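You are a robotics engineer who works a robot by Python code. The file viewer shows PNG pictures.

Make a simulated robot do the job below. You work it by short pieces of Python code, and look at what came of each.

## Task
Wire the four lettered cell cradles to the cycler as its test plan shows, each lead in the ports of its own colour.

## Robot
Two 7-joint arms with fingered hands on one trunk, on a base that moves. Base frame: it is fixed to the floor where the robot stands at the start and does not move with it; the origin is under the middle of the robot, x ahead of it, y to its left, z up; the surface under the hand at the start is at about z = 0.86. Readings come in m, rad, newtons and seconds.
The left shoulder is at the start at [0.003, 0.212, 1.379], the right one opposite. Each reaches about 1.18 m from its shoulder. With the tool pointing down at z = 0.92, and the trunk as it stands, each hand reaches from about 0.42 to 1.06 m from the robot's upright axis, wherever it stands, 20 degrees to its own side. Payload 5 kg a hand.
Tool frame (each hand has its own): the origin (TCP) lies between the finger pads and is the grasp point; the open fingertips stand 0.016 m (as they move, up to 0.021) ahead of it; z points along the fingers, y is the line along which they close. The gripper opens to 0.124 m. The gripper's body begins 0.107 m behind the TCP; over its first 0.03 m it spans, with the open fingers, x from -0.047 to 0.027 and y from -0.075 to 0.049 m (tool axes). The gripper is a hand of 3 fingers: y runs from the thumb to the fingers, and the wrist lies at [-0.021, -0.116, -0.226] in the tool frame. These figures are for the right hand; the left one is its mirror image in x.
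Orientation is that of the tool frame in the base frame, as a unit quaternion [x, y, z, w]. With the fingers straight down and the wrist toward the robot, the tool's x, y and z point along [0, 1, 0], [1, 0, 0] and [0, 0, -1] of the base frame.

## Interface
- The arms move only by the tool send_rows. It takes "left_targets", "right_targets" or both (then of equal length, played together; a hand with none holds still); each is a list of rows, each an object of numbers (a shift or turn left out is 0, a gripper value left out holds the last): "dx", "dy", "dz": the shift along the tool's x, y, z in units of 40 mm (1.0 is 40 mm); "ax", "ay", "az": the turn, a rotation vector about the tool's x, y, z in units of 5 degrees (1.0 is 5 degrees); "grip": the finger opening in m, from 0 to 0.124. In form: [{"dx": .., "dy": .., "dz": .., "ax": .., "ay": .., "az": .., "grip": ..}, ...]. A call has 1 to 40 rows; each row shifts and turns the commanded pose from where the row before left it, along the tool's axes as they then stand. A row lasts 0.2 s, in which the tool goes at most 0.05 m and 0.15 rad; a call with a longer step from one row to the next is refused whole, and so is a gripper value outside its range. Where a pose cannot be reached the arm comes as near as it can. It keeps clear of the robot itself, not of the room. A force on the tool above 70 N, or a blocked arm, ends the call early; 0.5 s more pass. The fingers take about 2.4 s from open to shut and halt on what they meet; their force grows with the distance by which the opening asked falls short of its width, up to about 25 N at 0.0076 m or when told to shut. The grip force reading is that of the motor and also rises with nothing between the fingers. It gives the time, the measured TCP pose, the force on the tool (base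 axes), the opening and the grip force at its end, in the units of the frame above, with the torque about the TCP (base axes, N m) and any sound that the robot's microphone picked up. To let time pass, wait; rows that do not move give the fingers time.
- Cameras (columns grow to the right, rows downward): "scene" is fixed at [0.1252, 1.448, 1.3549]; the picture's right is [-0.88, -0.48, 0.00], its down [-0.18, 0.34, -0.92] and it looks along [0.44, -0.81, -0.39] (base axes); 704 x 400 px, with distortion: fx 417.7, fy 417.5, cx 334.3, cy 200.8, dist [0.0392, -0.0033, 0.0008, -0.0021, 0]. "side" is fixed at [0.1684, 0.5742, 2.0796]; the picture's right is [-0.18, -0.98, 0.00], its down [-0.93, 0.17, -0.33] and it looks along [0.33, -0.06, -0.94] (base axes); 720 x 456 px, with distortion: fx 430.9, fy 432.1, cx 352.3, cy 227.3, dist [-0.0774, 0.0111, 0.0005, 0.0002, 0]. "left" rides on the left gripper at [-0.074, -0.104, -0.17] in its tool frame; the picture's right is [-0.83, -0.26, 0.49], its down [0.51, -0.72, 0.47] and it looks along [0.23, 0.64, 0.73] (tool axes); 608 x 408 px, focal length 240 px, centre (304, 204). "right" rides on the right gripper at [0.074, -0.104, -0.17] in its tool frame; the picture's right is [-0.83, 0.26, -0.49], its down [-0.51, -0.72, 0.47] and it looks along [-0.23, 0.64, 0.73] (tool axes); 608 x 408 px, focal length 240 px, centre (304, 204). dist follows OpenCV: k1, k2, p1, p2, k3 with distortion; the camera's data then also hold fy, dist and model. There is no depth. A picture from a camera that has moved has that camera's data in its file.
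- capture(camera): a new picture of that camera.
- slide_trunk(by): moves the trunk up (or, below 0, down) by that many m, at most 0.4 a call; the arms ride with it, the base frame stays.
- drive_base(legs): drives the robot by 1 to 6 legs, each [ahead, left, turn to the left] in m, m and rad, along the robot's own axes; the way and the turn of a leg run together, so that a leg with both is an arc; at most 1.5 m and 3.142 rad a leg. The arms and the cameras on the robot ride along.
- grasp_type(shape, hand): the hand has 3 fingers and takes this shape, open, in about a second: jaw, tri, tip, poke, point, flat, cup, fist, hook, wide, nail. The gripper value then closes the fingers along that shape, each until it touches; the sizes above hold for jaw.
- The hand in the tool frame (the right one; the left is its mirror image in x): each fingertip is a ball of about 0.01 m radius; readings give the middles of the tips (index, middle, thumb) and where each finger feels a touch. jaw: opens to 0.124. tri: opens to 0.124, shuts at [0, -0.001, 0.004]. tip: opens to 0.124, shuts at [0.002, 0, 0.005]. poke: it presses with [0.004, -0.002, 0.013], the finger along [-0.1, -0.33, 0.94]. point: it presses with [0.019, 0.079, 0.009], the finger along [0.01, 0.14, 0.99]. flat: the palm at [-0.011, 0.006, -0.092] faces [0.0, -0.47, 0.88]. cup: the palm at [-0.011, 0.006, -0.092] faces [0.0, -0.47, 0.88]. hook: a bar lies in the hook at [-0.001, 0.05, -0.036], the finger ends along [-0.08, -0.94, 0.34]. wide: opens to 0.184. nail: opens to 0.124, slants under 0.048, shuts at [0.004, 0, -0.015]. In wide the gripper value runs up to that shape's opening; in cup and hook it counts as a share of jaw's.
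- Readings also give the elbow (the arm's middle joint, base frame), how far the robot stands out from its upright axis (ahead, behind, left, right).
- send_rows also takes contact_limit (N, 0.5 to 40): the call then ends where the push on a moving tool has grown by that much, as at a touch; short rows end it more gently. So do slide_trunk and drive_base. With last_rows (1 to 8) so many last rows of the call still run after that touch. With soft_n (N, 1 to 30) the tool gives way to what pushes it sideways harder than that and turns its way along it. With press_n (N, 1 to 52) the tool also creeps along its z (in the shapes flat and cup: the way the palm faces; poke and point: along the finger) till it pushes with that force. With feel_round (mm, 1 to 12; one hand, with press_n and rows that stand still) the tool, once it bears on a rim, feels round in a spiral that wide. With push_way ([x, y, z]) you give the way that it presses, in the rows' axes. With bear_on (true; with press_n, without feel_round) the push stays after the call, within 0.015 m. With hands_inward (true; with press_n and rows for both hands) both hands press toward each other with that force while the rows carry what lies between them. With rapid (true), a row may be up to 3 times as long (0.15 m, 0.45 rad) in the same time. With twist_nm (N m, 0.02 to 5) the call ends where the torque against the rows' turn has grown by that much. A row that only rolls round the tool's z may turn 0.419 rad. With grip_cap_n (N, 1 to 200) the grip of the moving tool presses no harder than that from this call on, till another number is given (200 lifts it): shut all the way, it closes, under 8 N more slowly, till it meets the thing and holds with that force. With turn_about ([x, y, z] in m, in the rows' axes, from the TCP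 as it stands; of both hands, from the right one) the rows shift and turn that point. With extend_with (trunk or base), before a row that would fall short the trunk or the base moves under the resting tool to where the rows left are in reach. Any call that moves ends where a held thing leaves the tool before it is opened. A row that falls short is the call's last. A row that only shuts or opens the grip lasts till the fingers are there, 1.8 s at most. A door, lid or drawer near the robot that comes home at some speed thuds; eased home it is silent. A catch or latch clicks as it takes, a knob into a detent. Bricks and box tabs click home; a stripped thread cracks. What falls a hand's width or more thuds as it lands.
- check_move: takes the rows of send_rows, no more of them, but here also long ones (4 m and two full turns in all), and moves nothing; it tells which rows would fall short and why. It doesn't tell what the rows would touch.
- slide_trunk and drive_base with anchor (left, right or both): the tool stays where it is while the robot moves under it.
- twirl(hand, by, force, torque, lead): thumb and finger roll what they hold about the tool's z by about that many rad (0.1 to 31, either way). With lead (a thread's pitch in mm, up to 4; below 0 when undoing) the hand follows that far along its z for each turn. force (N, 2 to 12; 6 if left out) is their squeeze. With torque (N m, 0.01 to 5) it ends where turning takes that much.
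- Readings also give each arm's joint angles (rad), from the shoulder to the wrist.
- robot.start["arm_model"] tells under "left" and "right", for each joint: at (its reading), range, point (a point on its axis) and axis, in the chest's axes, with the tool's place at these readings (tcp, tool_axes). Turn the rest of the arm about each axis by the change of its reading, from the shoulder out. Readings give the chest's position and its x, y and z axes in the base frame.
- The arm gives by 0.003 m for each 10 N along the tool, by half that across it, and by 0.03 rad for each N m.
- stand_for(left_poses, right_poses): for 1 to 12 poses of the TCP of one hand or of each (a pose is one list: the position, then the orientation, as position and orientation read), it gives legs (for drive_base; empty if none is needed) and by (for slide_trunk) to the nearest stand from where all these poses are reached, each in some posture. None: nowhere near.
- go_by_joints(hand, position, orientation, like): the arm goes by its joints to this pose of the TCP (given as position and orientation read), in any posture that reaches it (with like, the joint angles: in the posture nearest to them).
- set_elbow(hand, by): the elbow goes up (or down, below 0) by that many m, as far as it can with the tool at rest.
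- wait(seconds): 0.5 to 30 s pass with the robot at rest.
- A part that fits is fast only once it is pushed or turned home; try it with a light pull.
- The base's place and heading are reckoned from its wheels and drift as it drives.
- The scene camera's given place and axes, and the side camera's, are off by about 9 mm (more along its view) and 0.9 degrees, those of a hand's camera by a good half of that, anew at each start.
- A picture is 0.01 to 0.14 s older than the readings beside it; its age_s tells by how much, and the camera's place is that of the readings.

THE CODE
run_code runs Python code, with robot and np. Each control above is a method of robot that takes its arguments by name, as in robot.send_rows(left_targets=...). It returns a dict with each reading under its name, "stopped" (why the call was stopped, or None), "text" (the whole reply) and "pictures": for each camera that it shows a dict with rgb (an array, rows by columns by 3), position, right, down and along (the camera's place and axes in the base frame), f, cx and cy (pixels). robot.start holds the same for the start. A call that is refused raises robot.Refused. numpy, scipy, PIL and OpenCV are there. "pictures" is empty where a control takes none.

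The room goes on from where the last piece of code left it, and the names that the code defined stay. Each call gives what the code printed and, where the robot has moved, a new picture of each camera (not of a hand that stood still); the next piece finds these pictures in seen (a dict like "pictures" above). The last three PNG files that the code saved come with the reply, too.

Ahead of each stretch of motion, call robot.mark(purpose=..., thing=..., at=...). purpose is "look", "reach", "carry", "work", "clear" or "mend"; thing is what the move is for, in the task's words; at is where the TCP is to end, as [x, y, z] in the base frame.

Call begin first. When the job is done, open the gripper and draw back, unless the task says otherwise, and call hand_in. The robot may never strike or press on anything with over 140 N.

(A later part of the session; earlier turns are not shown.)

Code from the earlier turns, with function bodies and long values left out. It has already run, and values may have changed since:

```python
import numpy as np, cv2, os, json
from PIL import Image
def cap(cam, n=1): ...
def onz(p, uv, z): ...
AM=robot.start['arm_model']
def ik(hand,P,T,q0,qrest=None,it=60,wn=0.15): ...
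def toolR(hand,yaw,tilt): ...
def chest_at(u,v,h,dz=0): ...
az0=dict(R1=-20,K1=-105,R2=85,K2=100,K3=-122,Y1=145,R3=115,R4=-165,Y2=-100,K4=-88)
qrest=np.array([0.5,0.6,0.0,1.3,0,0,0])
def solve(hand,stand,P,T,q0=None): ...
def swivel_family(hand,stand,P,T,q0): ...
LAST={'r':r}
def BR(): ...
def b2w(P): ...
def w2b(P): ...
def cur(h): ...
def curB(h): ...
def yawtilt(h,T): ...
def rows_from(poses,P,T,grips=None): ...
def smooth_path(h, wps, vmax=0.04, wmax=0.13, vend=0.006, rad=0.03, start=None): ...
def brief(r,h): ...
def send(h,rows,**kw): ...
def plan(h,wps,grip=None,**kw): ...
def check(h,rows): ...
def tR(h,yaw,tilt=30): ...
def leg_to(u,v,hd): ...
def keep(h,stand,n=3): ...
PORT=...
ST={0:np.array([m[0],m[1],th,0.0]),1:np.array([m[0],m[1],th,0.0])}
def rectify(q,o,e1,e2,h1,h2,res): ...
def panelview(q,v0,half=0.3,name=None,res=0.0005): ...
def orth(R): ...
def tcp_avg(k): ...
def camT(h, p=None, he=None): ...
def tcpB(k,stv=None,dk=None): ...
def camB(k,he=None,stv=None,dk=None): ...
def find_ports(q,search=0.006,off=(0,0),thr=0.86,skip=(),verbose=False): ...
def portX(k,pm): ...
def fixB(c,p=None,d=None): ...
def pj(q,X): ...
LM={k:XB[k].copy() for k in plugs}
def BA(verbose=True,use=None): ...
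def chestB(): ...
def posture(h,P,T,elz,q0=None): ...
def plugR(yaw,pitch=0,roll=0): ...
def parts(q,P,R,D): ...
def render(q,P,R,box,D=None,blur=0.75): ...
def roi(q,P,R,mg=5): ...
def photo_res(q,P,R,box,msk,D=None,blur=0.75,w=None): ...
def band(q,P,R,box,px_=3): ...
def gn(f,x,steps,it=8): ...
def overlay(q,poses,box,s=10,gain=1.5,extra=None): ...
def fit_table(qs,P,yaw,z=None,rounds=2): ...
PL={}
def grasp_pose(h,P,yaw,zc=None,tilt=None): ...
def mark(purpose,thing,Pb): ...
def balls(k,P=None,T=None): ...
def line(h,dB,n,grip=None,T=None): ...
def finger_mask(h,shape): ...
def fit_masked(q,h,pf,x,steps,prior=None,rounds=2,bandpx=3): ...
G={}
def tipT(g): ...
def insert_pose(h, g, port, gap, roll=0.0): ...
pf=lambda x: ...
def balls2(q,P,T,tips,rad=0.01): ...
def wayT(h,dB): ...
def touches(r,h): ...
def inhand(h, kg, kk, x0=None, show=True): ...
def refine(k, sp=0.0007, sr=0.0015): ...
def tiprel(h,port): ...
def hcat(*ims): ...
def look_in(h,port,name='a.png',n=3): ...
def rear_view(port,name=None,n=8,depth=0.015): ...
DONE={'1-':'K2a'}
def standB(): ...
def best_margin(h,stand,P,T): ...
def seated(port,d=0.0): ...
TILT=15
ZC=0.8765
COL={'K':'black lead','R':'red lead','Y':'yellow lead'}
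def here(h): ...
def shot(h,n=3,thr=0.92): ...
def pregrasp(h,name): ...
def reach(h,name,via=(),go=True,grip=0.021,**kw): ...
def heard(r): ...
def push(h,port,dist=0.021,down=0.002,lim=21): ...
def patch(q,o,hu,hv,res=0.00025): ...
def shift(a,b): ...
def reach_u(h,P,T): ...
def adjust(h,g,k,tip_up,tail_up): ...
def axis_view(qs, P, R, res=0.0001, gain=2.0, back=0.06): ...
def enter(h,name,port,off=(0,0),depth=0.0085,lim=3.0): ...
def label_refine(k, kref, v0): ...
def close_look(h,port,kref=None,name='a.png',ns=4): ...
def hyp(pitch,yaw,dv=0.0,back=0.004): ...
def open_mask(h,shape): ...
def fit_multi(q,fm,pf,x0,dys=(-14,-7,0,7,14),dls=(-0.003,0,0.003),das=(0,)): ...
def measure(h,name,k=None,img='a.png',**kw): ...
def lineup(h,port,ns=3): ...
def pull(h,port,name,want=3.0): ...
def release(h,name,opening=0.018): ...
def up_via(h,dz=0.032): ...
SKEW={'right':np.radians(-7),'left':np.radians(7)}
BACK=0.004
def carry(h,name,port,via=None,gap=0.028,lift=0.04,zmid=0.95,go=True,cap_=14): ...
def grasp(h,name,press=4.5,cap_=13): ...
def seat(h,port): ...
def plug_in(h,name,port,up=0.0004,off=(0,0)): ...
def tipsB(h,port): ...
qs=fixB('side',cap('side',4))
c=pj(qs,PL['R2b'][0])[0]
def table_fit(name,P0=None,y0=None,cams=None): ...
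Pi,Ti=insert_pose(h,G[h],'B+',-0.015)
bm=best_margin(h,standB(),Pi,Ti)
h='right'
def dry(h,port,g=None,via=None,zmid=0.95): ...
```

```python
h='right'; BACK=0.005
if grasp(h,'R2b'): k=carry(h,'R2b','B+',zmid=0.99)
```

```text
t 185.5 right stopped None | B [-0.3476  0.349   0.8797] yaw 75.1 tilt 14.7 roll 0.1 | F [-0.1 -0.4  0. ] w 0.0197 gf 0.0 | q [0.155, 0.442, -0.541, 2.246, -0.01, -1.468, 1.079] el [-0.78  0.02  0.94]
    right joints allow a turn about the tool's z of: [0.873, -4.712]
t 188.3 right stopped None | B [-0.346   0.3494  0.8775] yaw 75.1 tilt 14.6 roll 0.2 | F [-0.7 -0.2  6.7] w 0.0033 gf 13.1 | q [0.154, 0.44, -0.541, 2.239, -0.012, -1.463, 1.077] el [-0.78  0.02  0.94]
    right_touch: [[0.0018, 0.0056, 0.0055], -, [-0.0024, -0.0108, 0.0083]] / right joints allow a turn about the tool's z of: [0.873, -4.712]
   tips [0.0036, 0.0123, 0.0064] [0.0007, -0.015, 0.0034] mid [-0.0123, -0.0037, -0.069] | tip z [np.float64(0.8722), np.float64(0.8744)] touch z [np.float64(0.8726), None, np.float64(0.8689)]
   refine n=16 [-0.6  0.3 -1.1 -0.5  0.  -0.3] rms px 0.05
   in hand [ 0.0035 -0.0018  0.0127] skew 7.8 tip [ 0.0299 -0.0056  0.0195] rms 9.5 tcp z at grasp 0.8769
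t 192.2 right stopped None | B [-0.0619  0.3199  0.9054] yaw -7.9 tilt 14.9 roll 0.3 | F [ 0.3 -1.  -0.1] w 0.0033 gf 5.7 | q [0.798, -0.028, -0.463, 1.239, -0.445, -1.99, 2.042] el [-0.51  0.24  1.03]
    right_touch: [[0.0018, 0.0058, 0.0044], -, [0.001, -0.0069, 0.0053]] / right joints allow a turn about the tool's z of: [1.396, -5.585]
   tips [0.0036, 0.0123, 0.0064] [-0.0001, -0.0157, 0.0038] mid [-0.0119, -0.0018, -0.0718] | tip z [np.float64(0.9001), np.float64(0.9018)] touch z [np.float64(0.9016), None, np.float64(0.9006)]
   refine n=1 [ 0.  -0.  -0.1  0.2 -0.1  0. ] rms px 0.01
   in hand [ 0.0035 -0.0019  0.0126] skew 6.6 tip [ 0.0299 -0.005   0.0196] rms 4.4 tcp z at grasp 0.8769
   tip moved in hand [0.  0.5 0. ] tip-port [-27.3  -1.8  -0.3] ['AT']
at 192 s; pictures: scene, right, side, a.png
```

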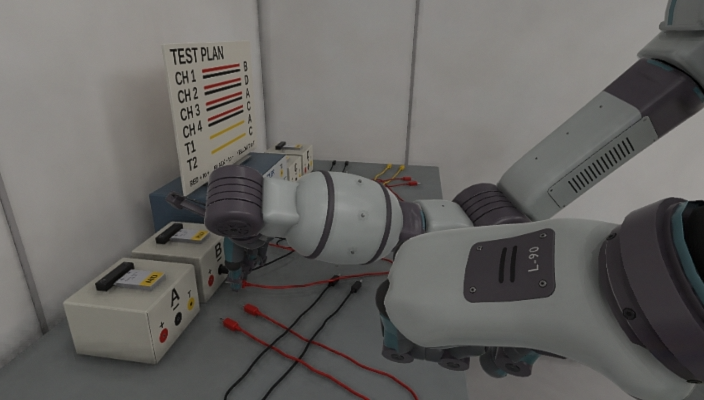

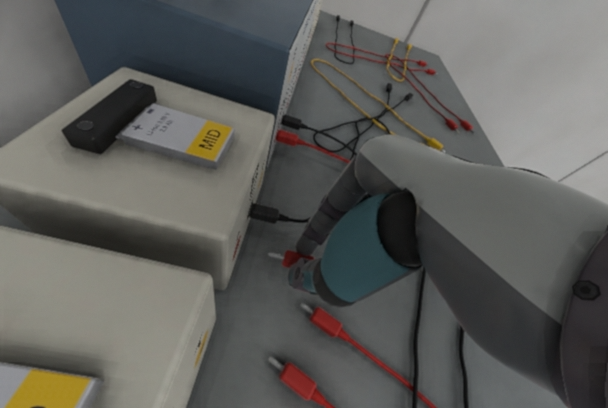

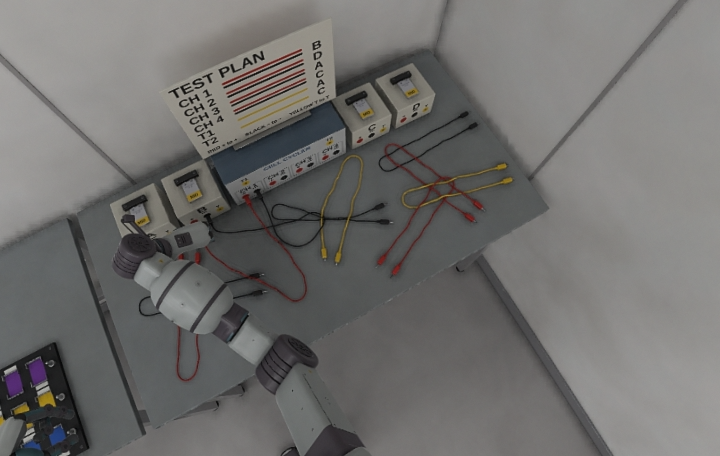

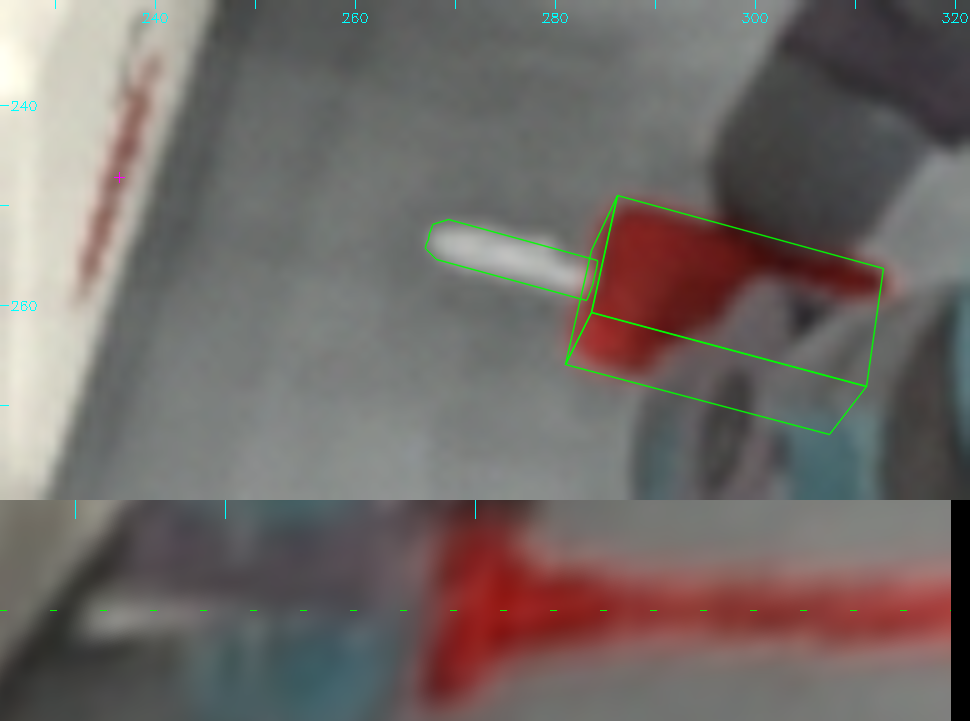

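```python
h='right'
def seat(h,port,lim=23):
    r=send(h,line(h,[0.006,0,-0.0012],3),contact_limit=8); print('   tip',tiprel(h,port))
    if 'snap' in heard(r): return True
    r=send(h,line(h,[0.016,0,-0.0010],7),contact_limit=lim+min((np.array(r[h+'_force'])@BR())[0],0),grip_cap_n=22); print('   tip',tiprel(h,port),'fingers',tipsB(h,port).tolist())
    return 'snap' in heard(r)
ok=plug_in(h,'R2b','B+',up=0.0)
```

```text
t 193.3 right stopped None | B [-0.0383  0.3209  0.9045] yaw -6.6 tilt 14.4 roll 0.3 | F [-0.1 -0.5 -0.1] w 0.0039 gf 6.3 | q [0.862, -0.01, -0.51, 1.15, -0.367, -1.958, 2.065] el [-0.48  0.24  1.05]
    right_touch: [[0.0025, 0.0043, 0.0055], -, [0.0006, -0.0076, 0.0044]] / right joints allow a turn about the tool's z of: [1.396, -5.411]
   tip [-4.1  0.2 -0.9]
t 195.5 right stopped stopped in row 7 (right hand): the force on the tool changed by as much as was asked; the commanded pose now lies on the row's line, as far along as the tool got | B [-0.0287  0.3201  0.9049] yaw -6.6 tilt 14.5 roll 0.3 | F [-0.3  0.6 -0.3] w 0.0048 gf 11.1 | q [0.88, -0.017, -0.503, 1.117, -0.367, -1.939, 2.065] el [-0.48  0.24  1.05]
    right_touch: [[0.002, 0.0049, 0.0044], -, [0.0007, -0.0077, 0.004]] / right joints allow a turn about the tool's z of: [1.222, -5.236] / stopped in row 7 (right hand): the force on the tool changed by as much as was asked; the commanded pose now lies on the row's line, as far along as the tool got
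   tip [ 5.5 -0.6 -0.4]
t 196.6 right stopped None | B [-0.025   0.3201  0.9041] yaw -6.7 tilt 14.3 roll 0.2 | F [-7.7  0.2  1.4] w 0.0038 gf 13.8 | q [0.89, -0.023, -0.499, 1.091, -0.367, -1.927, 2.066] el [-0.48  0.24  1.06]
    right_touch: [[0.002, 0.0061, 0.0047], -, [-0.0002, -0.007, 0.0035]] / right joints allow a turn about the tool's z of: [1.222, -5.236]
   tip [ 9.2 -0.7 -1.3]
t 198.6 right stopped None | B [-0.0134  0.3221  0.9057] yaw -6.7 tilt 14.1 roll 0.3 | F [-17.9   1.4   3.5] w 0.0038 gf 21.5 | q [0.934, -0.016, -0.541, 1.026, -0.307, -1.911, 2.1] el [-0.46  0.24  1.07]
    right_touch: [[0.0023, 0.0077, 0.0054], -, [-0.0036, -0.0051, 0.0032]] / right joints allow a turn about the tool's z of: [1.047, -5.061] / heard: snap
   tip [20.8  1.3  0.1] fingers [[-10.5, -12.5, 7.4], [-16.0, 12.9, 7.6]]
t 199.6 right stopped None | B [-0.0157  0.3206  0.9047] yaw -6.7 tilt 14.5 roll 0.3 | F [3.8 1.6 1.6] w 0.0044 gf 21.9 | q [0.918, -0.009, -0.541, 1.058, -0.312, -1.918, 2.098] el [-0.47  0.24  1.07]
    right_touch: [[0.0021, 0.0073, 0.0046], -, [-0.0018, -0.006, 0.0029]] / right joints allow a turn about the tool's z of: [1.222, -5.236]
   pull 3.8 N tip [18.6 -0.1 -0.6]
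SEATED
at 200 s; pictures: scene, right, side
```

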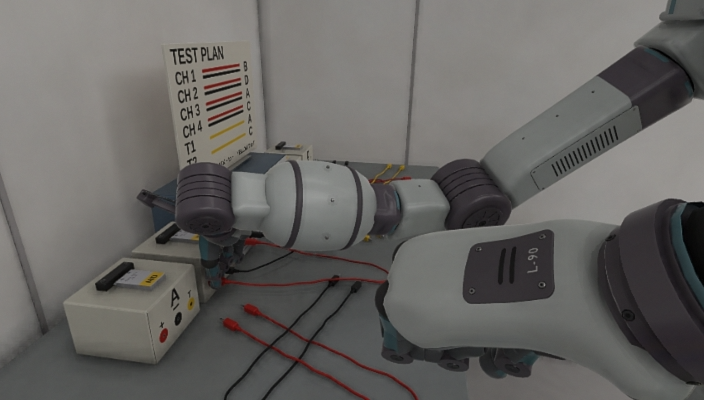

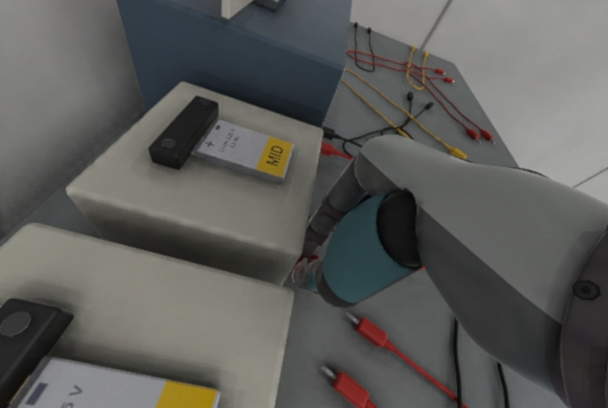

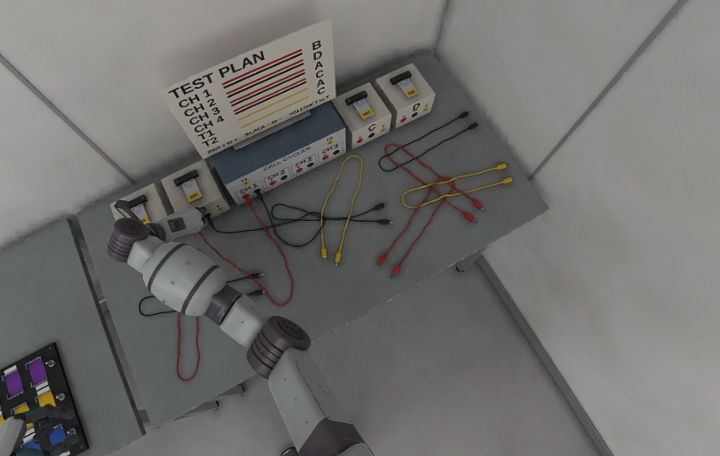

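```python
G['left']=(G['right'][0]*[-1,1,1],np.diag([-1,1,1])@G['right'][1]@np.diag([1,-1,1]))
print(G['left'], np.linalg.det(G['left'][1]))
qs=fixB('side',cap('side',6))
for n in ['R3a','R3b','Y1a','Y1b','K3a','K3b','R4a','R4b','Y2a','Y2b','K4a','K4b']:
    try: table_fit(n,cams=[qs])
    except Exception as e: print(n,e)
def marg(h,stand,items):
    out=[]
    for it in items:
        if it in PORT: P,T=insert_pose(h,G[h],it,0.0)
        else: P,T=grasp_pose(h,PL[it][0],PL[it][1]+SKEW[h],zc=ZC)
        b=best_margin(h,stand,P,T); out.append('%s:%s'%(it,'X' if b is None else '%.2f(el %.2f)'%(b[1],b[2][2])))
    print(h,stand,' '.join(out))
for st in [(-0.85,0.05,0),(-0.85,0.0,0),(-0.85,0.1,0)]:
    marg('right',st,['R3a','R3b','2+','D+','Y1a','Y1b','T1'])
    marg('left',st,['K1a','K1b','R1a','R1b','A+','A-','3+','3-','K3a','K3b','2-','4+','4-','AT','T1'])
im=qs['rgb'][90:330,200:560]; Image.fromarray(im).resize((1080,720),Image.LANCZOS).save('a.png')
```

```text
(array([-0.0035015 , -0.00185335,  0.01264804]), array([[-0.96098693, -0.11271828, -0.25258404],
       [-0.11566317,  0.99328331, -0.0032084 ],
       [ 0.25124916,  0.02613145, -0.96756964]])) 1.0
R3a [-0.3605 -0.1087  0.8655] 114.8 rms 4.1
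R3b [-0.4057 -0.1305  0.8655] 116.0 rms 4.0
Y1a [-0.2624  0.0235  0.8655] 151.2 rms 9.5
Y1b [-0.2924 -0.0021  0.8655] 138.0 rms 8.3
K3a [-0.2125 -0.1872  0.8655] -95.1 rms 5.8
K3b [-0.2629 -0.1764  0.8655] -122.9 rms 7.9
R4a [-0.3516 -0.4532  0.8655] -164.0 rms 6.1
R4b [-0.3752 -0.4078  0.8655] -160.4 rms 4.7
Y2a [-0.2808 -0.5962  0.8655] -102.6 rms 6.9
Y2b [-0.3293 -0.5821  0.8655] -101.3 rms 7.7
K4a [-0.0638 -0.5983  0.8655] -87.9 rms 5.8
K4b [-0.1139 -0.6     0.8655] -88.8 rms 6.1
right (-0.85, 0.05, 0) R3a:0.36(el 1.19) R3b:0.28(el 1.21) 2+:0.26(el 1.26) D+:0.55(el 1.28) Y1a:0.79(el 1.11) Y1b:0.62(el 1.11) T1:0.26(el 1.32)
left (-0.85, 0.05, 0) K1a:0.63(el 1.17) K1b:0.53(el 1.18) R1a:0.59(el 1.26) R1b:0.51(el 1.25) A+:0.53(el 1.28) A-:0.48(el 1.28) 3+:0.24(el 1.23) 3-:X K3a:0.60(el 1.15) K3b:0.71(el 1.16) 2-:0.27(el 1.25) 4+:X 4-:X AT:0.44(el 1.28) T1:0.08(el 1.07)
right (-0.85, 0.0, 0) R3a:0.34(el 1.14) R3b:0.26(el 1.18) 2+:0.28(el 1.25) D+:0.49(el 1.28) Y1a:0.80(el 1.08) Y1b:0.63(el 1.07) T1:X
left (-0.85, 0.0, 0) K1a:0.66(el 1.19) K1b:0.55(el 1.22) R1a:0.64(el 1.26) R1b:0.56(el 1.27) A+:0.58(el 1.29) A-:0.53(el 1.28) 3+:0.28(el 1.25) 3-:0.27(el 1.25) K3a:0.70(el 1.16) K3b:0.77(el 1.07) 2-:0.27(el 1.25) 4+:X 4-:X AT:0.49(el 1.28) T1:0.27(el 1.32)
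right (-0.85, 0.1, 0) R3a:0.38(el 1.22) R3b:0.31(el 1.25) 2+:0.26(el 1.25) D+:0.60(el 1.29) Y1a:0.79(el 1.15) Y1b:0.62(el 1.12) T1:0.24(el 1.33)
left (-0.85, 0.1, 0) K1a:0.62(el 1.16) K1b:0.51(el 1.16) R1a:0.54(el 1.26) R1b:0.47(el 1.25) A+:0.47(el 1.28) A-:0.43(el 1.28) 3+:X 3-:X K3a:0.50(el 1.14) K3b:0.61(el 1.14) 2-:0.25(el 1.24) 4+:X 4-:X AT:0.39(el 1.28) T1:0.06(el 1.08)
at 200 s; pictures: a.png
```

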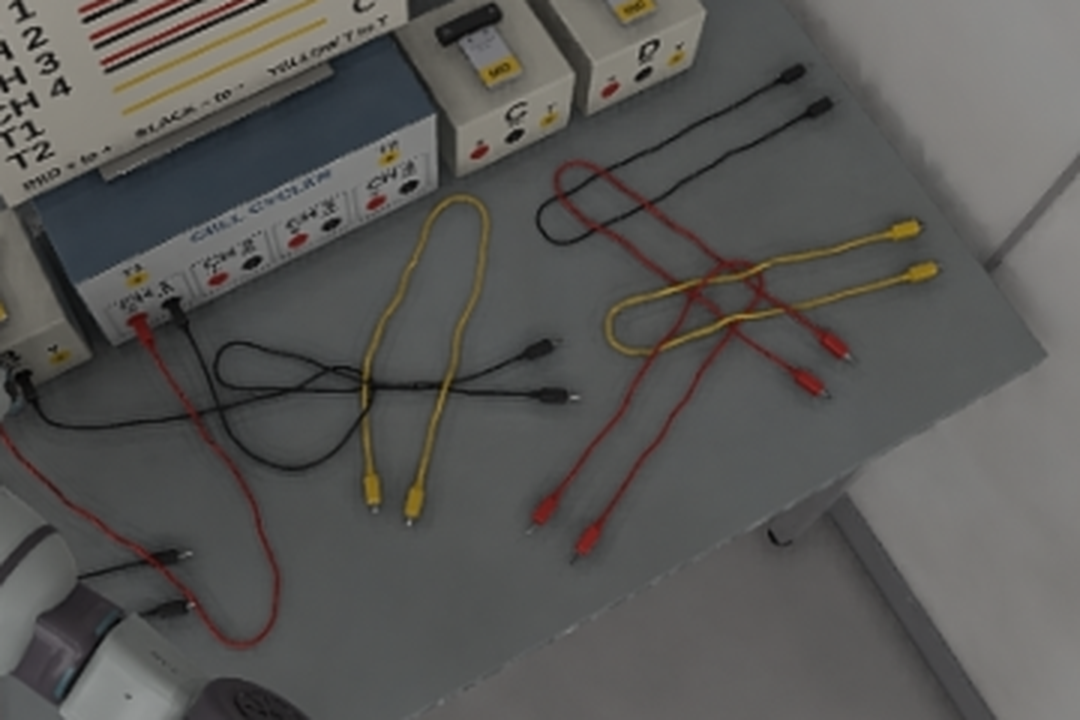

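```python
pts=np.array([(372,475),(368,420),(368,370),(385,315),(410,275),(420,240),(438,208),(460,198),(483,210),(485,250),(472,295),(457,335),(450,380),(432,430),(417,485)])/3+[200,90]
W=np.array([onz(qs,p,0.863) for p in pts]).reshape(len(pts),-1)
print(np.linalg.norm(np.diff(W,axis=0),axis=1).sum())
```

```text
0.6714555420938035
at 200 s; pictures: none, as the robot has not moved
```

```python
h='right'
release(h,'R2b',0.016)
Pw=np.array([-0.345,0.27,1.0])
rows=plan(h,up_via(h)+[(np.array([-0.16,0.30,0.99]),tR(h,35,15)),(Pw,tR(h,100,15))],grip=0.021,rad=0.02)
c=robot.check_move(right_targets=rows); print(len(rows),c['text'])
if c['text'].startswith('every row'):
    mark('clear',COL['R'],Pw); r=send(h,rows)
    kL=shot('left',3); kR=shot('right',3)
    print(leg_to(-0.85,0.0,0.0))
```

```text
t 202.0 right stopped None | B [-0.0158  0.3205  0.9047] yaw -6.6 tilt 14.5 roll 0.2 | F [-1.1  0.1  0.2] w 0.0187 gf 0.0 | q [0.92, -0.009, -0.541, 1.056, -0.312, -1.918, 2.096] el [-0.47  0.24  1.07]
    right joints allow a turn about the tool's z of: [1.222, -5.236]
19 every row is in reach
right fingertips at the last pose, as now bent (base frame): [[0.373, 0.831, 0.993], [0.369, 0.794, 1.055], [0.343, 0.811, 0.994]]
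t 206.2 right stopped None | B [-0.3471  0.2703  0.9989] yaw 99.5 tilt 15.1 roll 0.1 | F [ 0.6  0.1 -0.1] w 0.0206 gf 0.1 | q [0.353, 0.892, -0.468, 2.36, 0.674, -1.288, 0.874] el [-0.71 -0.16  1.08]
    right joints allow a turn about the tool's z of: [0.873, -4.014]
   refine n=18 [-0.4 -0.5 -1.1  0.2  0.6  0.2] rms px 0.06
   refine n=3 [ 0.2  0.1  1.  -0.2  0.6 -0. ] rms px 0.04
[-0.015246837324352735, -0.41819604285880835, -0.03875032524419075]
at 206 s; pictures: scene, right, side
```

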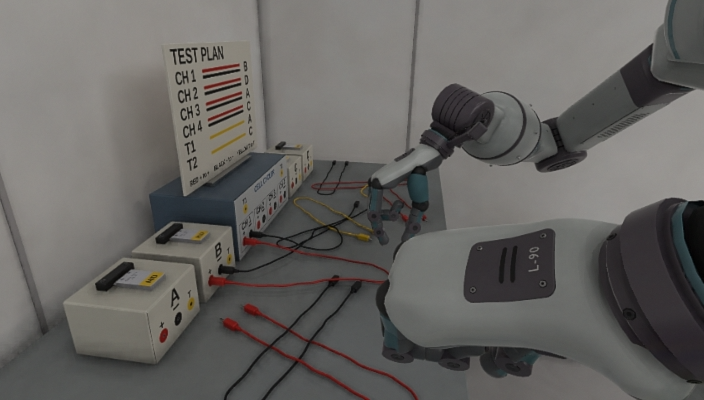

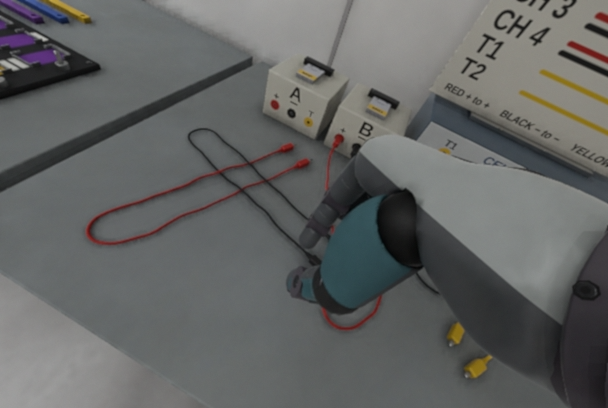

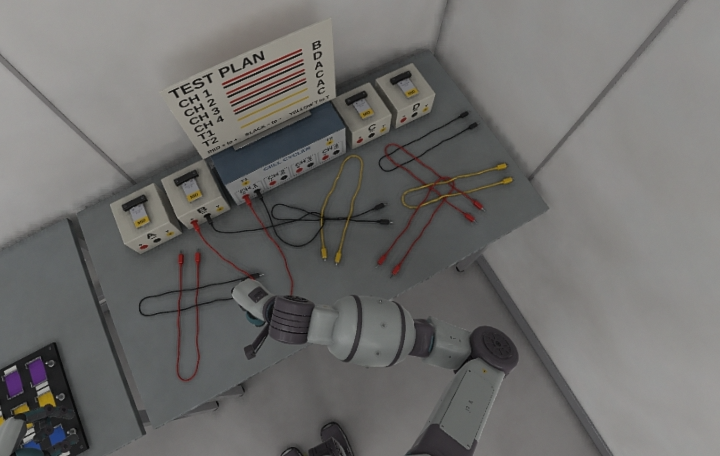

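```python
print(LAST['r']['stands out'], standB())
def fam(h,stand,P,T,step=3):
    q,e,mg,el,wr=solve(h,stand,np.array(P,float),T)
    F=[f for f in swivel_family(h,stand,np.array(P,float),T,q) if f[0][5]<0 and f[1]>0.0]
    for f in F[::step]: print('   ',f[0].round(2),'m %.2f'%f[1],f[2].round(2))
M=(-0.85,0.0,0)
print('now'); fam('right',standB(),*curB('right'))
for it in ['R3a','R3b']:
    print(it); fam('right',M,*grasp_pose('right',PL[it][0],PL[it][1]+SKEW['right'],zc=ZC))
for it in ['2+','D+']:
    print(it); fam('right',M,*insert_pose('right',G['right'],it,0.0))
```

```text
[0.548, 0.26, 0.704, 0.667] (np.float64(-0.8428585806230514), np.float64(0.4183867640326513), np.float64(0.03875032524419075))
now
    [ 0.26 -0.35  0.34  2.36  0.14 -1.9  -0.36] m 0.05 [-0.74  0.37  0.94]
    [ 0.19 -0.1   0.19  2.36  0.31 -1.84 -0.08] m 0.16 [-0.76  0.25  0.91]
    [ 0.16  0.17  0.05  2.36  0.46 -1.73  0.19] m 0.16 [-0.77  0.13  0.91]
    [ 0.17  0.45 -0.09  2.36  0.58 -1.58  0.45] m 0.16 [-0.77  0.01  0.95]
    [ 0.23  0.72 -0.27  2.36  0.66 -1.41  0.69] m 0.16 [-0.74 -0.09  1.02]
    [ 0.43  1.01 -0.59  2.36  0.69 -1.2   0.97] m 0.16 [-0.7  -0.18  1.13]
    [ 0.67  1.14 -0.89  2.36  0.69 -1.08  1.12] m 0.16 [-0.68 -0.21  1.2 ]
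    [ 0.94  1.2  -1.2   2.36  0.67 -0.99  1.24] m 0.16 [-0.65 -0.22  1.25]
    [ 1.23  1.22 -1.53  2.36  0.64 -0.93  1.35] m 0.16 [-0.63 -0.22  1.29]
    [ 1.52  1.21 -1.85  2.36  0.61 -0.86  1.46] m 0.16 [-0.62 -0.22  1.34]
    [ 1.79  1.16 -2.16  2.36  0.56 -0.8   1.6 ] m 0.16 [-0.59 -0.21  1.38]
    [ 2.03  1.06 -2.45  2.36  0.46 -0.72  1.79] m 0.12 [-0.57 -0.19  1.44]
R3a
    [ 0.12 -0.39  0.3   2.17  0.21 -1.67 -0.56] m 0.01 [-0.81 -0.04  0.93]
    [ 0.06 -0.13  0.12  2.17  0.35 -1.59 -0.28] m 0.27 [-0.84 -0.15  0.9 ]
    [ 0.05  0.14 -0.05  2.17  0.47 -1.47 -0.02] m 0.34 [-0.84 -0.28  0.9 ]
    [ 0.09  0.41 -0.23  2.17  0.56 -1.32  0.24] m 0.34 [-0.82 -0.39  0.94]
    [ 0.19  0.66 -0.44  2.17  0.61 -1.17  0.49] m 0.34 [-0.79 -0.49  1.  ]
    [ 0.42  0.9  -0.79  2.17  0.61 -0.99  0.78] m 0.34 [-0.73 -0.57  1.08]
    [ 0.66  1.   -1.09  2.17  0.58 -0.88  0.97] m 0.34 [-0.68 -0.59  1.14]
    [ 0.92  1.05 -1.4   2.17  0.53 -0.8   1.14] m 0.34 [-0.65 -0.61  1.2 ]
    [ 1.18  1.05 -1.7   2.17  0.47 -0.74  1.32] m 0.34 [-0.61 -0.61  1.24]
    [ 1.43  1.01 -2.    2.17  0.38 -0.68  1.52] m 0.34 [-0.58 -0.6   1.29]
    [ 1.64  0.93 -2.27  2.17  0.26 -0.63  1.76] m 0.30 [-0.54 -0.58  1.34]
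    [ 1.81  0.82 -2.49  2.17  0.1  -0.6   2.04] m 0.07 [-0.5  -0.54  1.39]
R3b
    [ 0.05 -0.39  0.35  2.25  0.27 -1.71 -0.61] m 0.01 [-0.84 -0.04  0.93]
    [-0.02 -0.13  0.18  2.25  0.41 -1.62 -0.34] m 0.26 [-0.88 -0.15  0.9 ]
    [-0.05  0.14  0.02  2.25  0.52 -1.48 -0.08] m 0.26 [-0.89 -0.28  0.91]
    [-0.03  0.42 -0.15  2.25  0.6  -1.32  0.18] m 0.26 [-0.87 -0.4   0.94]
    [ 0.05  0.68 -0.34  2.25  0.63 -1.16  0.43] m 0.26 [-0.84 -0.5   1.  ]
    [ 0.26  0.95 -0.67  2.25  0.61 -0.97  0.73] m 0.26 [-0.78 -0.59  1.09]
    [ 0.49  1.07 -0.96  2.25  0.56 -0.87  0.92] m 0.26 [-0.73 -0.61  1.15]
    [ 0.75  1.12 -1.27  2.25  0.51 -0.79  1.09] m 0.26 [-0.7  -0.63  1.19]
    [ 1.02  1.14 -1.58  2.25  0.44 -0.74  1.24] m 0.26 [-0.66 -0.63  1.24]
    [ 1.29  1.12 -1.88  2.25  0.36 -0.69  1.42] m 0.26 [-0.63 -0.63  1.28]
    [ 1.53  1.07 -2.17  2.25  0.25 -0.65  1.62] m 0.26 [-0.6  -0.61  1.32]
    [ 1.73  0.97 -2.43  2.25  0.11 -0.62  1.87] m 0.14 [-0.56 -0.59  1.37]
2+
    [ 0.97 -0.4  -0.26  0.73 -0.73 -1.8   2.13] m 0.00 [-0.49 -0.02  1.12]
    [ 1.04 -0.27 -0.63  0.73 -0.31 -1.87  2.27] m 0.13 [-0.47 -0.06  1.13]
    [ 1.11 -0.2  -0.9   0.73  0.02 -1.89  2.39] m 0.12 [-0.44 -0.09  1.15]
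    [ 1.2  -0.14 -1.18  0.73  0.34 -1.87  2.51] m 0.14 [-0.42 -0.11  1.17]
    [ 1.31 -0.12 -1.45  0.73  0.65 -1.81  2.61] m 0.19 [-0.41 -0.12  1.21]
    [ 1.42 -0.12 -1.74  0.73  0.96 -1.73  2.69] m 0.28 [-0.39 -0.12  1.25]
    [ 1.52 -0.15 -2.03  0.73  1.27 -1.62  2.75] m 0.25 [-0.39 -0.11  1.29]
    [ 1.61 -0.21 -2.32  0.73  1.57 -1.5   2.76] m 0.19 [-0.39 -0.08  1.32]
D+
    [ 1.02 -0.4   0.93  1.22 -1.39 -1.15  1.27] m 0.00 [-0.48 -0.05  1.12]
    [ 0.89 -0.28  0.64  1.22 -1.16 -1.32  1.32] m 0.12 [-0.5  -0.1   1.07]
    [ 0.81 -0.13  0.36  1.22 -0.92 -1.48  1.42] m 0.27 [-0.52 -0.16  1.03]
    [ 0.76  0.1   0.    1.22 -0.58 -1.65  1.6 ] m 0.35 [-0.53 -0.26  1.02]
    [ 0.79  0.27 -0.26  1.22 -0.32 -1.73  1.77] m 0.27 [-0.53 -0.33  1.04]
    [ 0.85  0.42 -0.53  1.22 -0.05 -1.76  1.94] m 0.24 [-0.52 -0.39  1.07]
    [ 0.96  0.54 -0.81  1.22  0.21 -1.75  2.11] m 0.26 [-0.51 -0.43  1.12]
    [ 1.1   0.62 -1.11  1.22  0.45 -1.7   2.27] m 0.31 [-0.5  -0.46  1.17]
    [ 1.27  0.66 -1.43  1.22  0.67 -1.62  2.4 ] m 0.39 [-0.48 -0.48  1.22]
    [ 1.45  0.66 -1.75  1.22  0.87 -1.51  2.5 ] m 0.49 [-0.46 -0.48  1.28]
    [ 1.62  0.61 -2.07  1.22  1.07 -1.38  2.59] m 0.41 [-0.44 -0.46  1.34]
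    [ 1.77  0.52 -2.39  1.22  1.28 -1.23  2.66] m 0.18 [-0.42 -0.42  1.39]
at 206 s; pictures: none, as the robot has not moved
```

```python
mark('reach',COL['R'],[-0.36,-0.14,1.0])
r=robot.set_elbow(hand='right',by=-0.14); LAST['r']=r; brief(r,'right'); print(r['stands out'])
if r['stands out'][3]<0.56:
    r=robot.drive_base(legs=[leg_to(-0.85,0.0,0.0)]); LAST['r']=r; brief(r,'right'); brief(r,'left'); print(standB())
    ST[2]=ST[1].copy()
    kL=keep('left',2,4); kR=keep('right',2,4)
    a=panelview(camB(kL),-0.1,0.4,res=0.0007); b=panelview(camB(kR),0.2,0.4,res=0.0007)
    Image.fromarray(np.vstack([a,b])).save('a.png')
```

```text
t 208.1 right stopped None | B [-0.3459  0.2704  0.9982] yaw 100.1 tilt 15.1 roll -0.0 | F [ 0.1  0.4 -0.4] w 0.0206 gf 0.1 | q [0.18, 0.447, -0.117, 2.354, 0.572, -1.578, 0.457] el [-0.76  0.    0.95]
[0.549, 0.26, 0.704, 0.499]
t 212.6 right stopped None | B [-0.3586 -0.1756  0.9988] yaw 98.4 tilt 15.0 roll -0.0 | F [-0.4  0.3 -0.3] w 0.0206 gf 0.2 | q [0.18, 0.449, -0.119, 2.356, 0.572, -1.578, 0.459] el [-0.78 -0.44  0.95]
t 212.6 left stopped None | B [-0.4103  0.2556  1.1209] yaw -99.0 tilt 30.1 roll 0.1 | F [ 0.8 -0.3 -0.4] w 0.0281 gf 0.0 | q [-0.017, 0.953, 0.274, 2.382, 1.312, -1.269, 0.606] el [-0.85  0.59  1.11]
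(np.float64(-0.8446339371070052), np.float64(-0.018383459436571676), np.float64(0.010750325244190784))
at 213 s; pictures: scene, right, left, side, a.png
```

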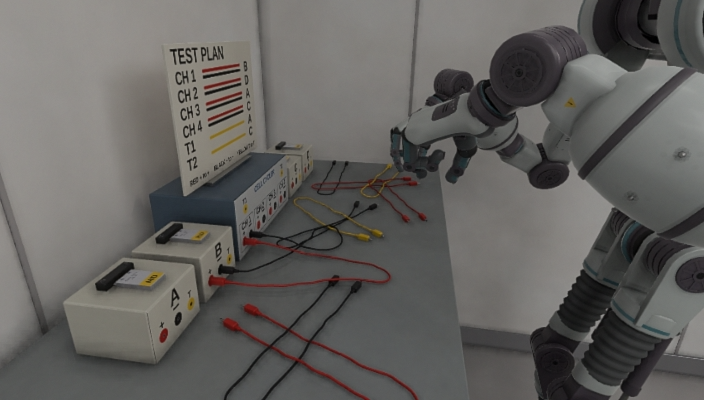

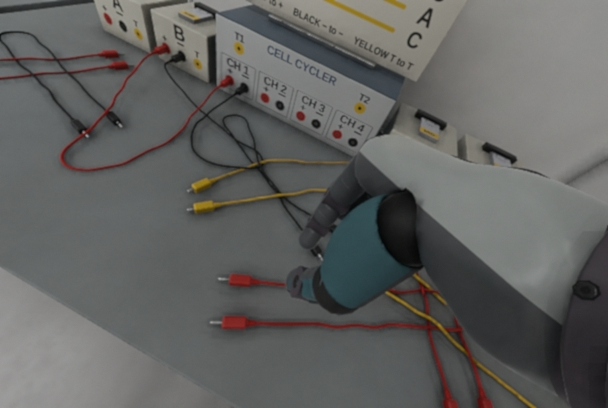

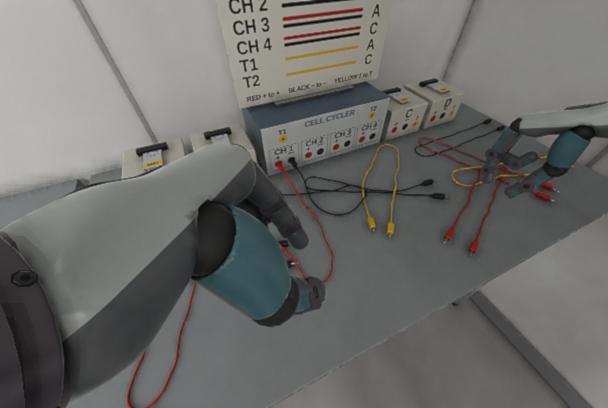

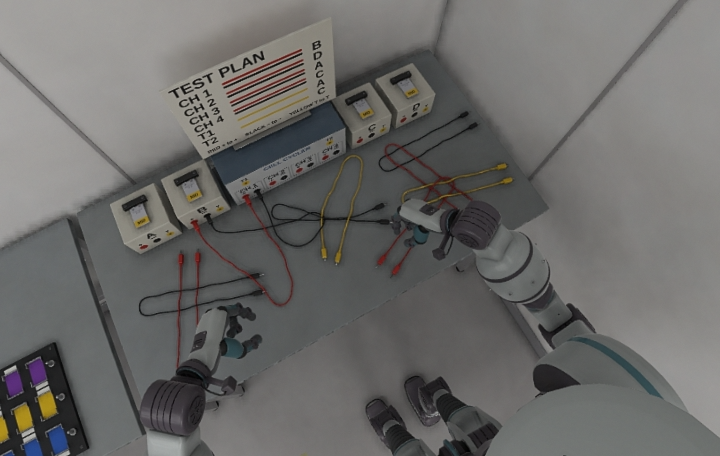

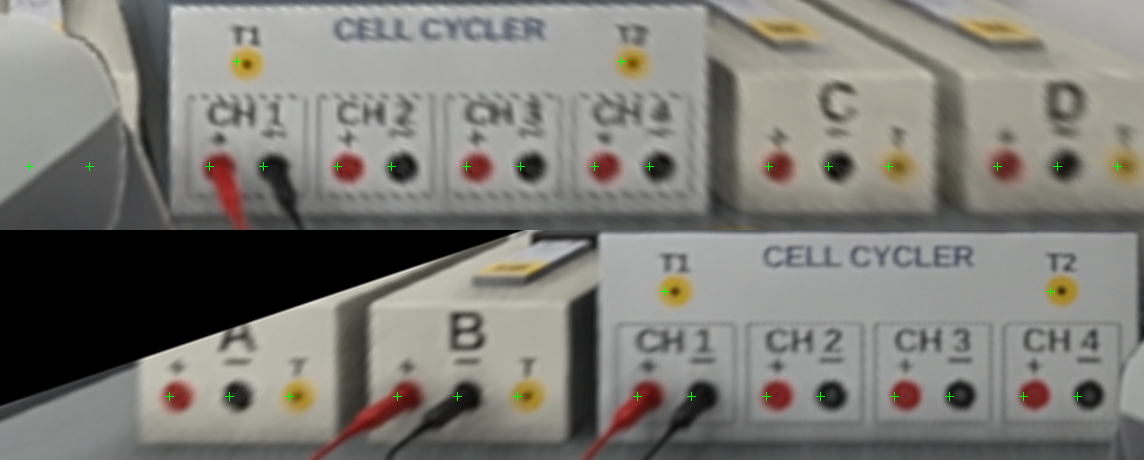

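```python
for k in (kL,kR):
    k['obs']=find_ports(camB(k),search=0.008,off=(-0.007,0),skip=DONE); print(list(k['obs']))
BA()
for k in (kL,kR):
    k['obs']=find_ports(camB(k),thr=0.92,skip=DONE); print(list(k['obs']))
BA(); print(standB(),kL['dk'],kR['dk'])
qs=fixB('side',cap('side',4))
for n in ['R3a','R3b','K1a','K1b','R1a','R1b']: table_fit(n,cams=[qs])
Image.fromarray(np.vstack([panelview(camB(kL),-0.1,0.4,res=0.0007),panelview(camB(kR),0.2,0.4,res=0.0007)])).save('a.png')
```

```text
['2+', '2-', '3+', '3-', '4+', '4-', 'C+', 'C-', 'CT', 'D+', 'D-', 'DT', 'T1', 'T2']
['A+', 'A-', 'AT', 'BT', '2+', '2-', '3+', '3-', '4+', '4-', 'T1', 'T2']
rms [0.4 0.4 0.4 0.5 0.3 0.3 0.3 0.5 0.7 0.5 0.4 0.5 0.6 0.6 0.5 0.6 0.8 0.5
 0.4 0.4 1.  0.8 0.6 1.5 0.3 0.7 0.5 0.7 0.5 0.4 0.7 1.1 0.3 0.4 0.2 0.4
 0.4 0.3 0.3 0.5]
left [ 0.21 -0.13  0.28] [-2.5 -5.3 -2.4] sd [0.09 0.07 0.06] [0.8 1.1 0.8]
right [ 0.44 -0.02 -0.03] [ 1.2 -1.5 -1.5] sd [0.03 0.04 0.04] [0.3 0.6 0.6]
PM [-0.6  0.3  1.   0.5 -0.4 -0.7 -0.1 -0.   0.1  0.1] sd z 0.8 plug z 0.8653 stand [0.7757 0.6678 0.3303 0.    ] sd [0.7 0.6 1.6 0.2]
['2+', '2-', '3+', '3-', '4+', '4-', 'C+', 'C-', 'CT', 'D+', 'D-', 'DT', 'T1', 'T2']
['A+', 'A-', 'AT', 'BT', '2+', '2-', '3+', '3-', '4+', '4-', 'T1', 'T2']
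rms [0.4 0.4 0.4 0.5 0.3 0.3 0.3 0.5 0.7 0.5 0.4 0.5 0.6 0.6 0.5 0.6 0.8 0.5
 0.4 0.4 1.  0.8 0.6 1.5 0.3 0.7 0.5 0.7 0.5 0.4 0.7 1.1 0.3 0.4 0.2 0.4
 0.4 0.3 0.3 0.5]
left [ 0.21 -0.13  0.28] [-2.5 -5.3 -2.4] sd [0.09 0.07 0.06] [0.8 1.1 0.8]
right [ 0.44 -0.02 -0.03] [ 1.2 -1.5 -1.5] sd [0.03 0.04 0.04] [0.3 0.6 0.6]
PM [-0.6  0.3  1.   0.5 -0.4 -0.7 -0.1 -0.   0.1  0.1] sd z 0.8 plug z 0.8653 stand [0.7757 0.6678 0.3303 0.    ] sd [0.7 0.6 1.6 0.2]
(np.float64(-0.8435840868913171), np.float64(-0.007794035301594014), np.float64(0.006681323730764299)) [-1.77090172e-04 -5.21298083e-04 -2.02251565e-04  8.63324554e-05
 -1.92615261e-04  1.73331406e-04] [ 3.14709157e-04  7.71519893e-04  3.89362534e-04 -8.63324618e-05
  1.92615480e-04 -3.02878031e-04]
R3a [-0.3592 -0.1122  0.8655] 114.8 rms 4.3
R3b [-0.4055 -0.1312  0.8655] 115.4 rms 3.8
K1a [-0.2259  0.2345  0.8655] -108.0 rms 9.4
K1b [-0.2732  0.2484  0.8655] -106.2 rms 8.6
R1a [-0.0766  0.405   0.8655] -21.9 rms 5.7
R1b [-0.0962  0.3584  0.8655] -22.4 rms 5.6
at 213 s; pictures: a.png
```

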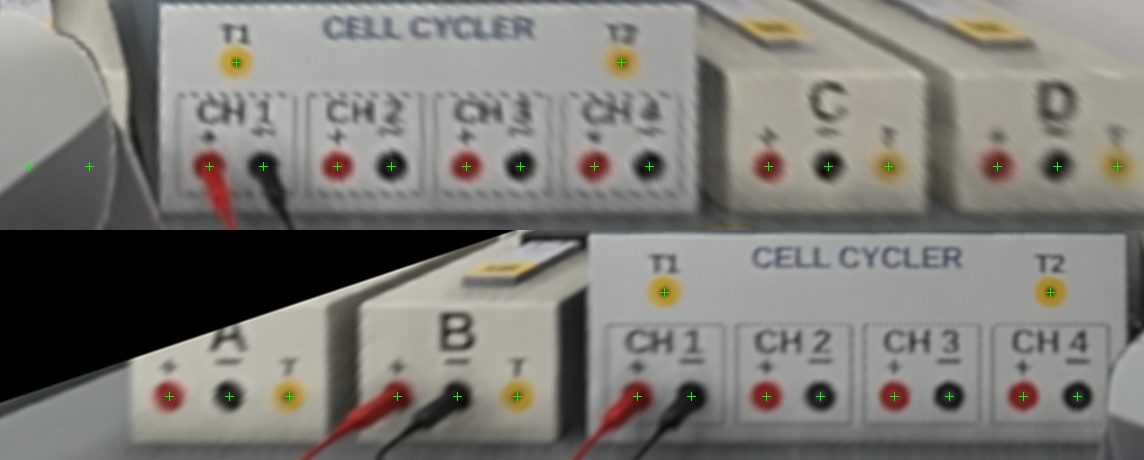

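```python
def best2(h,stand,P,T):
    c,Rc=chest_at(*stand); rg=np.array(AM[h]['range']); best=None
    for s5 in(-2,-1,0,1,2):
        for s7 in(-2.3,-0.8,0.8,2.3):
            q,e=ik(h,Rc.T@(P-c),Rc.T@T,[0.7,0.5,0.0,1.5,s5,-1.3,s7],qrest,it=40)
            if e>0.002 or q[5]>0: continue
            F=[f for f in swivel_family(h,stand,P,T,q) if f[0][5]<0]
            if not F: continue
            b=max(F,key=lambda f:f[1])
            if best is None or b[1]>best[1]: best=b
            break
    return best
M=standB()
for h,its in(('right',['K3a','K3b','R4a','R4b','Y2a','K4a','K4b','Y1a']),('left',['Y1a','Y1b','K3a','K3b','R4b'])):
    for it in its:
        P,T=grasp_pose(h,PL[it][0],PL[it][1]+SKEW[h],zc=ZC); b=best2(h,M,P,T)
        print(h,it,None if b is None else (b[0].round(2),round(b[1],2),b[2].round(2)))
print(np.array(AM['right']['range']).round(2))
```

```text
right K3a (array([ 1.59,  0.38, -2.09,  1.14,  2.11, -1.61, -2.19]), np.float64(0.4), array([-0.38, -0.36,  1.32]))
right K3b (array([ 1.52,  0.55, -1.95,  1.31,  2.18, -1.44, -1.76]), np.float64(0.57), array([-0.42, -0.44,  1.3 ]))
right R4a (array([ 1.29,  1.17, -1.65,  1.45,  2.16, -1.32, -1.58]), np.float64(0.69), array([-0.63, -0.64,  1.29]))
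right R4b (array([ 1.29,  1.17, -1.66,  1.58,  2.12, -1.28, -1.52]), np.float64(0.73), array([-0.64, -0.64,  1.29]))
right Y2a (array([ 1.62,  0.89, -2.19,  1.1 ,  1.97, -1.64, -2.61]), np.float64(0.36), array([-0.51, -0.57,  1.34]))
right K4a None
right K4b None
right Y1a (array([ 0.84,  0.59, -1.03,  1.73,  1.17, -1.  , -0.  ]), np.float64(0.79), array([-0.55, -0.46,  1.08]))
left Y1a (array([ 1.36,  0.49, -1.67,  1.34,  2.07, -1.22, -1.21]), np.float64(0.79), array([-0.43,  0.4 ,  1.23]))
left Y1b (array([ 1.42,  0.41, -1.78,  1.36,  2.11, -1.26, -1.34]), np.float64(0.74), array([-0.41,  0.37,  1.25]))
left K3a (array([ 1.16,  0.31, -1.55,  1.7 ,  0.4 , -1.21,  1.66]), np.float64(0.71), array([-0.44,  0.32,  1.15]))
left K3b (array([ 0.84,  0.36, -1.15,  1.77,  0.54, -1.1 ,  0.84]), np.float64(0.75), array([-0.53,  0.34,  1.04]))
left R4b (array([ 1.15, -0.01, -1.57,  1.44,  1.02, -0.82,  0.45]), np.float64(0.39), array([-0.43,  0.17,  1.14]))
[[-1.15  2.97]
 [-0.4   2.57]
 [-2.57  2.57]
 [ 0.03  2.51]
 [-2.86  2.86]
 [-2.01  2.01]
 [-3.    3.  ]]
at 213 s; pictures: none, as the robot has not moved
```

```python
h='right'
k=reach(h,'R3a',rad=0.02)
print(LAST['r']['stands out'])
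dry(h,'2+',zmid=0.99)
```

```text
t 214.2 right stopped None | B [-0.3546 -0.1277  0.9115] yaw 107.9 tilt 14.8 roll -0.1 | F [-0.6  0.2  0.5] w 0.0206 gf 0.1 | q [0.129, 0.438, -0.227, 2.213, 0.583, -1.377, 0.288] el [-0.8  -0.42  0.94]
    right joints allow a turn about the tool's z of: [1.571, -3.84]
   refine n=9 [-0.1  0.1 -0.6  0.7  0.1 -0.1] rms px 0.05
    R3a [-0.3611 -0.1084  0.8655] yaw 113.4 rms 6.7 moved [-1.9  3.9  0. ] -1.4
[0.56, 0.26, 0.704, 0.492]
24 every row is in reach
right fingertips at the last pose, as now bent (base frame): [[0.757, 0.706, 0.897], [0.722, 0.724, 0.953], [0.746, 0.745, 0.898]]
at 214 s; pictures: scene, right, side, a.png
```

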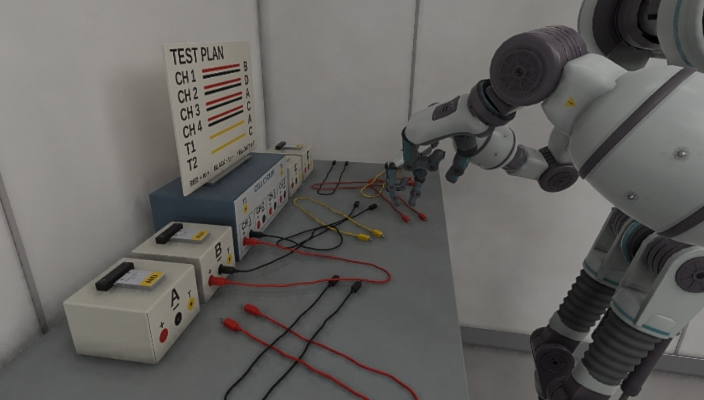

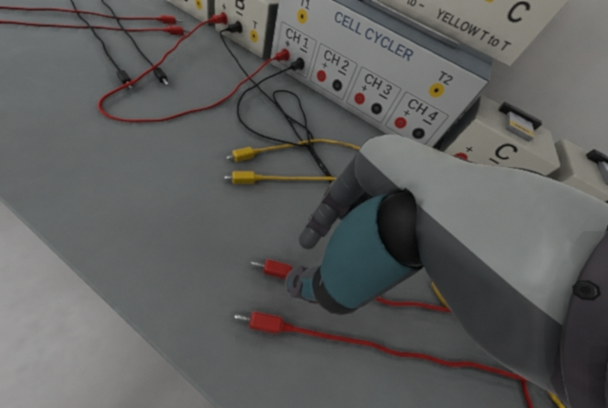

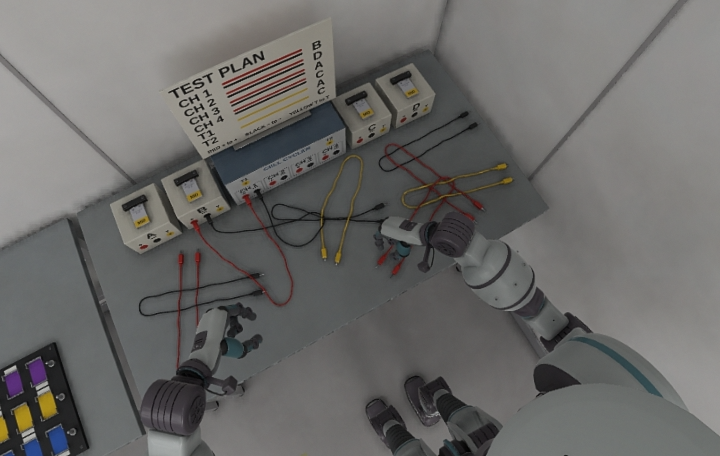

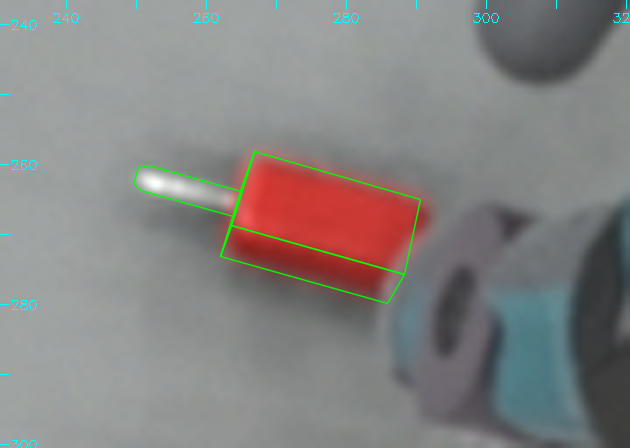

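```python
h='right'
if grasp(h,'R3a'): k=carry(h,'R3a','2+',via=[(np.array([-0.23,0.02,0.96]),tR(h,45,15))])
```

```text
t 215.4 right stopped None | B [-0.3596 -0.1153  0.8794] yaw 106.3 tilt 15.0 roll 0.3 | F [0.4 0.7 0. ] w 0.0206 gf 0.1 | q [0.093, 0.41, -0.257, 2.182, 0.517, -1.325, 0.298] el [-0.82 -0.41  0.94]
    right joints allow a turn about the tool's z of: [1.745, -3.84]
t 217.8 right stopped None | B [-0.3588 -0.1139  0.8764] yaw 106.2 tilt 15.0 roll 0.3 | F [-0.6 -0.5  2.8] w 0.0064 gf 12.7 | q [0.091, 0.41, -0.258, 2.176, 0.515, -1.319, 0.297] el [-0.82 -0.4   0.93]
    right_touch: [[0.0021, 0.006, 0.0055], -, [-0.0006, -0.009, 0.0065]] / right joints allow a turn about the tool's z of: [1.745, -3.84]
   tips [0.0026, 0.0118, 0.0057] [-0.0002, -0.0143, 0.0041] mid [-0.0125, -0.0039, -0.064] | tip z [np.float64(0.8715), np.float64(0.8724)] touch z [np.float64(0.8716), None, np.float64(0.87)]
   refine n=10 [-0.6 -0.   0.1  0.1 -0.1  0.1] rms px 0.04
   in hand [ 0.0047 -0.0017  0.0126] skew 8.4 tip [ 0.031  -0.0057  0.0196] rms 9.8 tcp z at grasp 0.8765
t 222.5 right stopped None | B [-0.0628  0.0632  0.906 ] yaw -8.2 tilt 15.1 roll 0.6 | F [-0.5 -0.3 -0.1] w 0.0054 gf 6.2 | q [0.974, -0.262, -0.639, 0.855, -0.33, -1.955, 2.295] el [-0.48 -0.07  1.1 ]
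    right_touch: [[0.0019, 0.0056, 0.0052], -, [0.001, -0.0067, 0.0046]] / right joints allow a turn about the tool's z of: [0.873, -5.411]
   tips [0.0026, 0.0135, 0.0058] [-0.0002, -0.0143, 0.0041] mid [-0.0131, -0.0027, -0.0709] | tip z [np.float64(0.9009), np.float64(0.9021)] touch z [np.float64(0.9014), None, np.float64(0.9019)]
   refine n=2 [-0.1 -0.2  0.3  0.1  0.   0. ] rms px 0.03
   in hand [ 0.004  -0.0021  0.0124] skew 7.9 tip [ 0.0303 -0.0059  0.0194] rms 4.3 tcp z at grasp 0.8765
   tip moved in hand [-0.7 -0.2 -0.2] tip-port [-28.1   0.6   1.1] ['2-', 'T1']
at 223 s; pictures: scene, right, side, a.png
```

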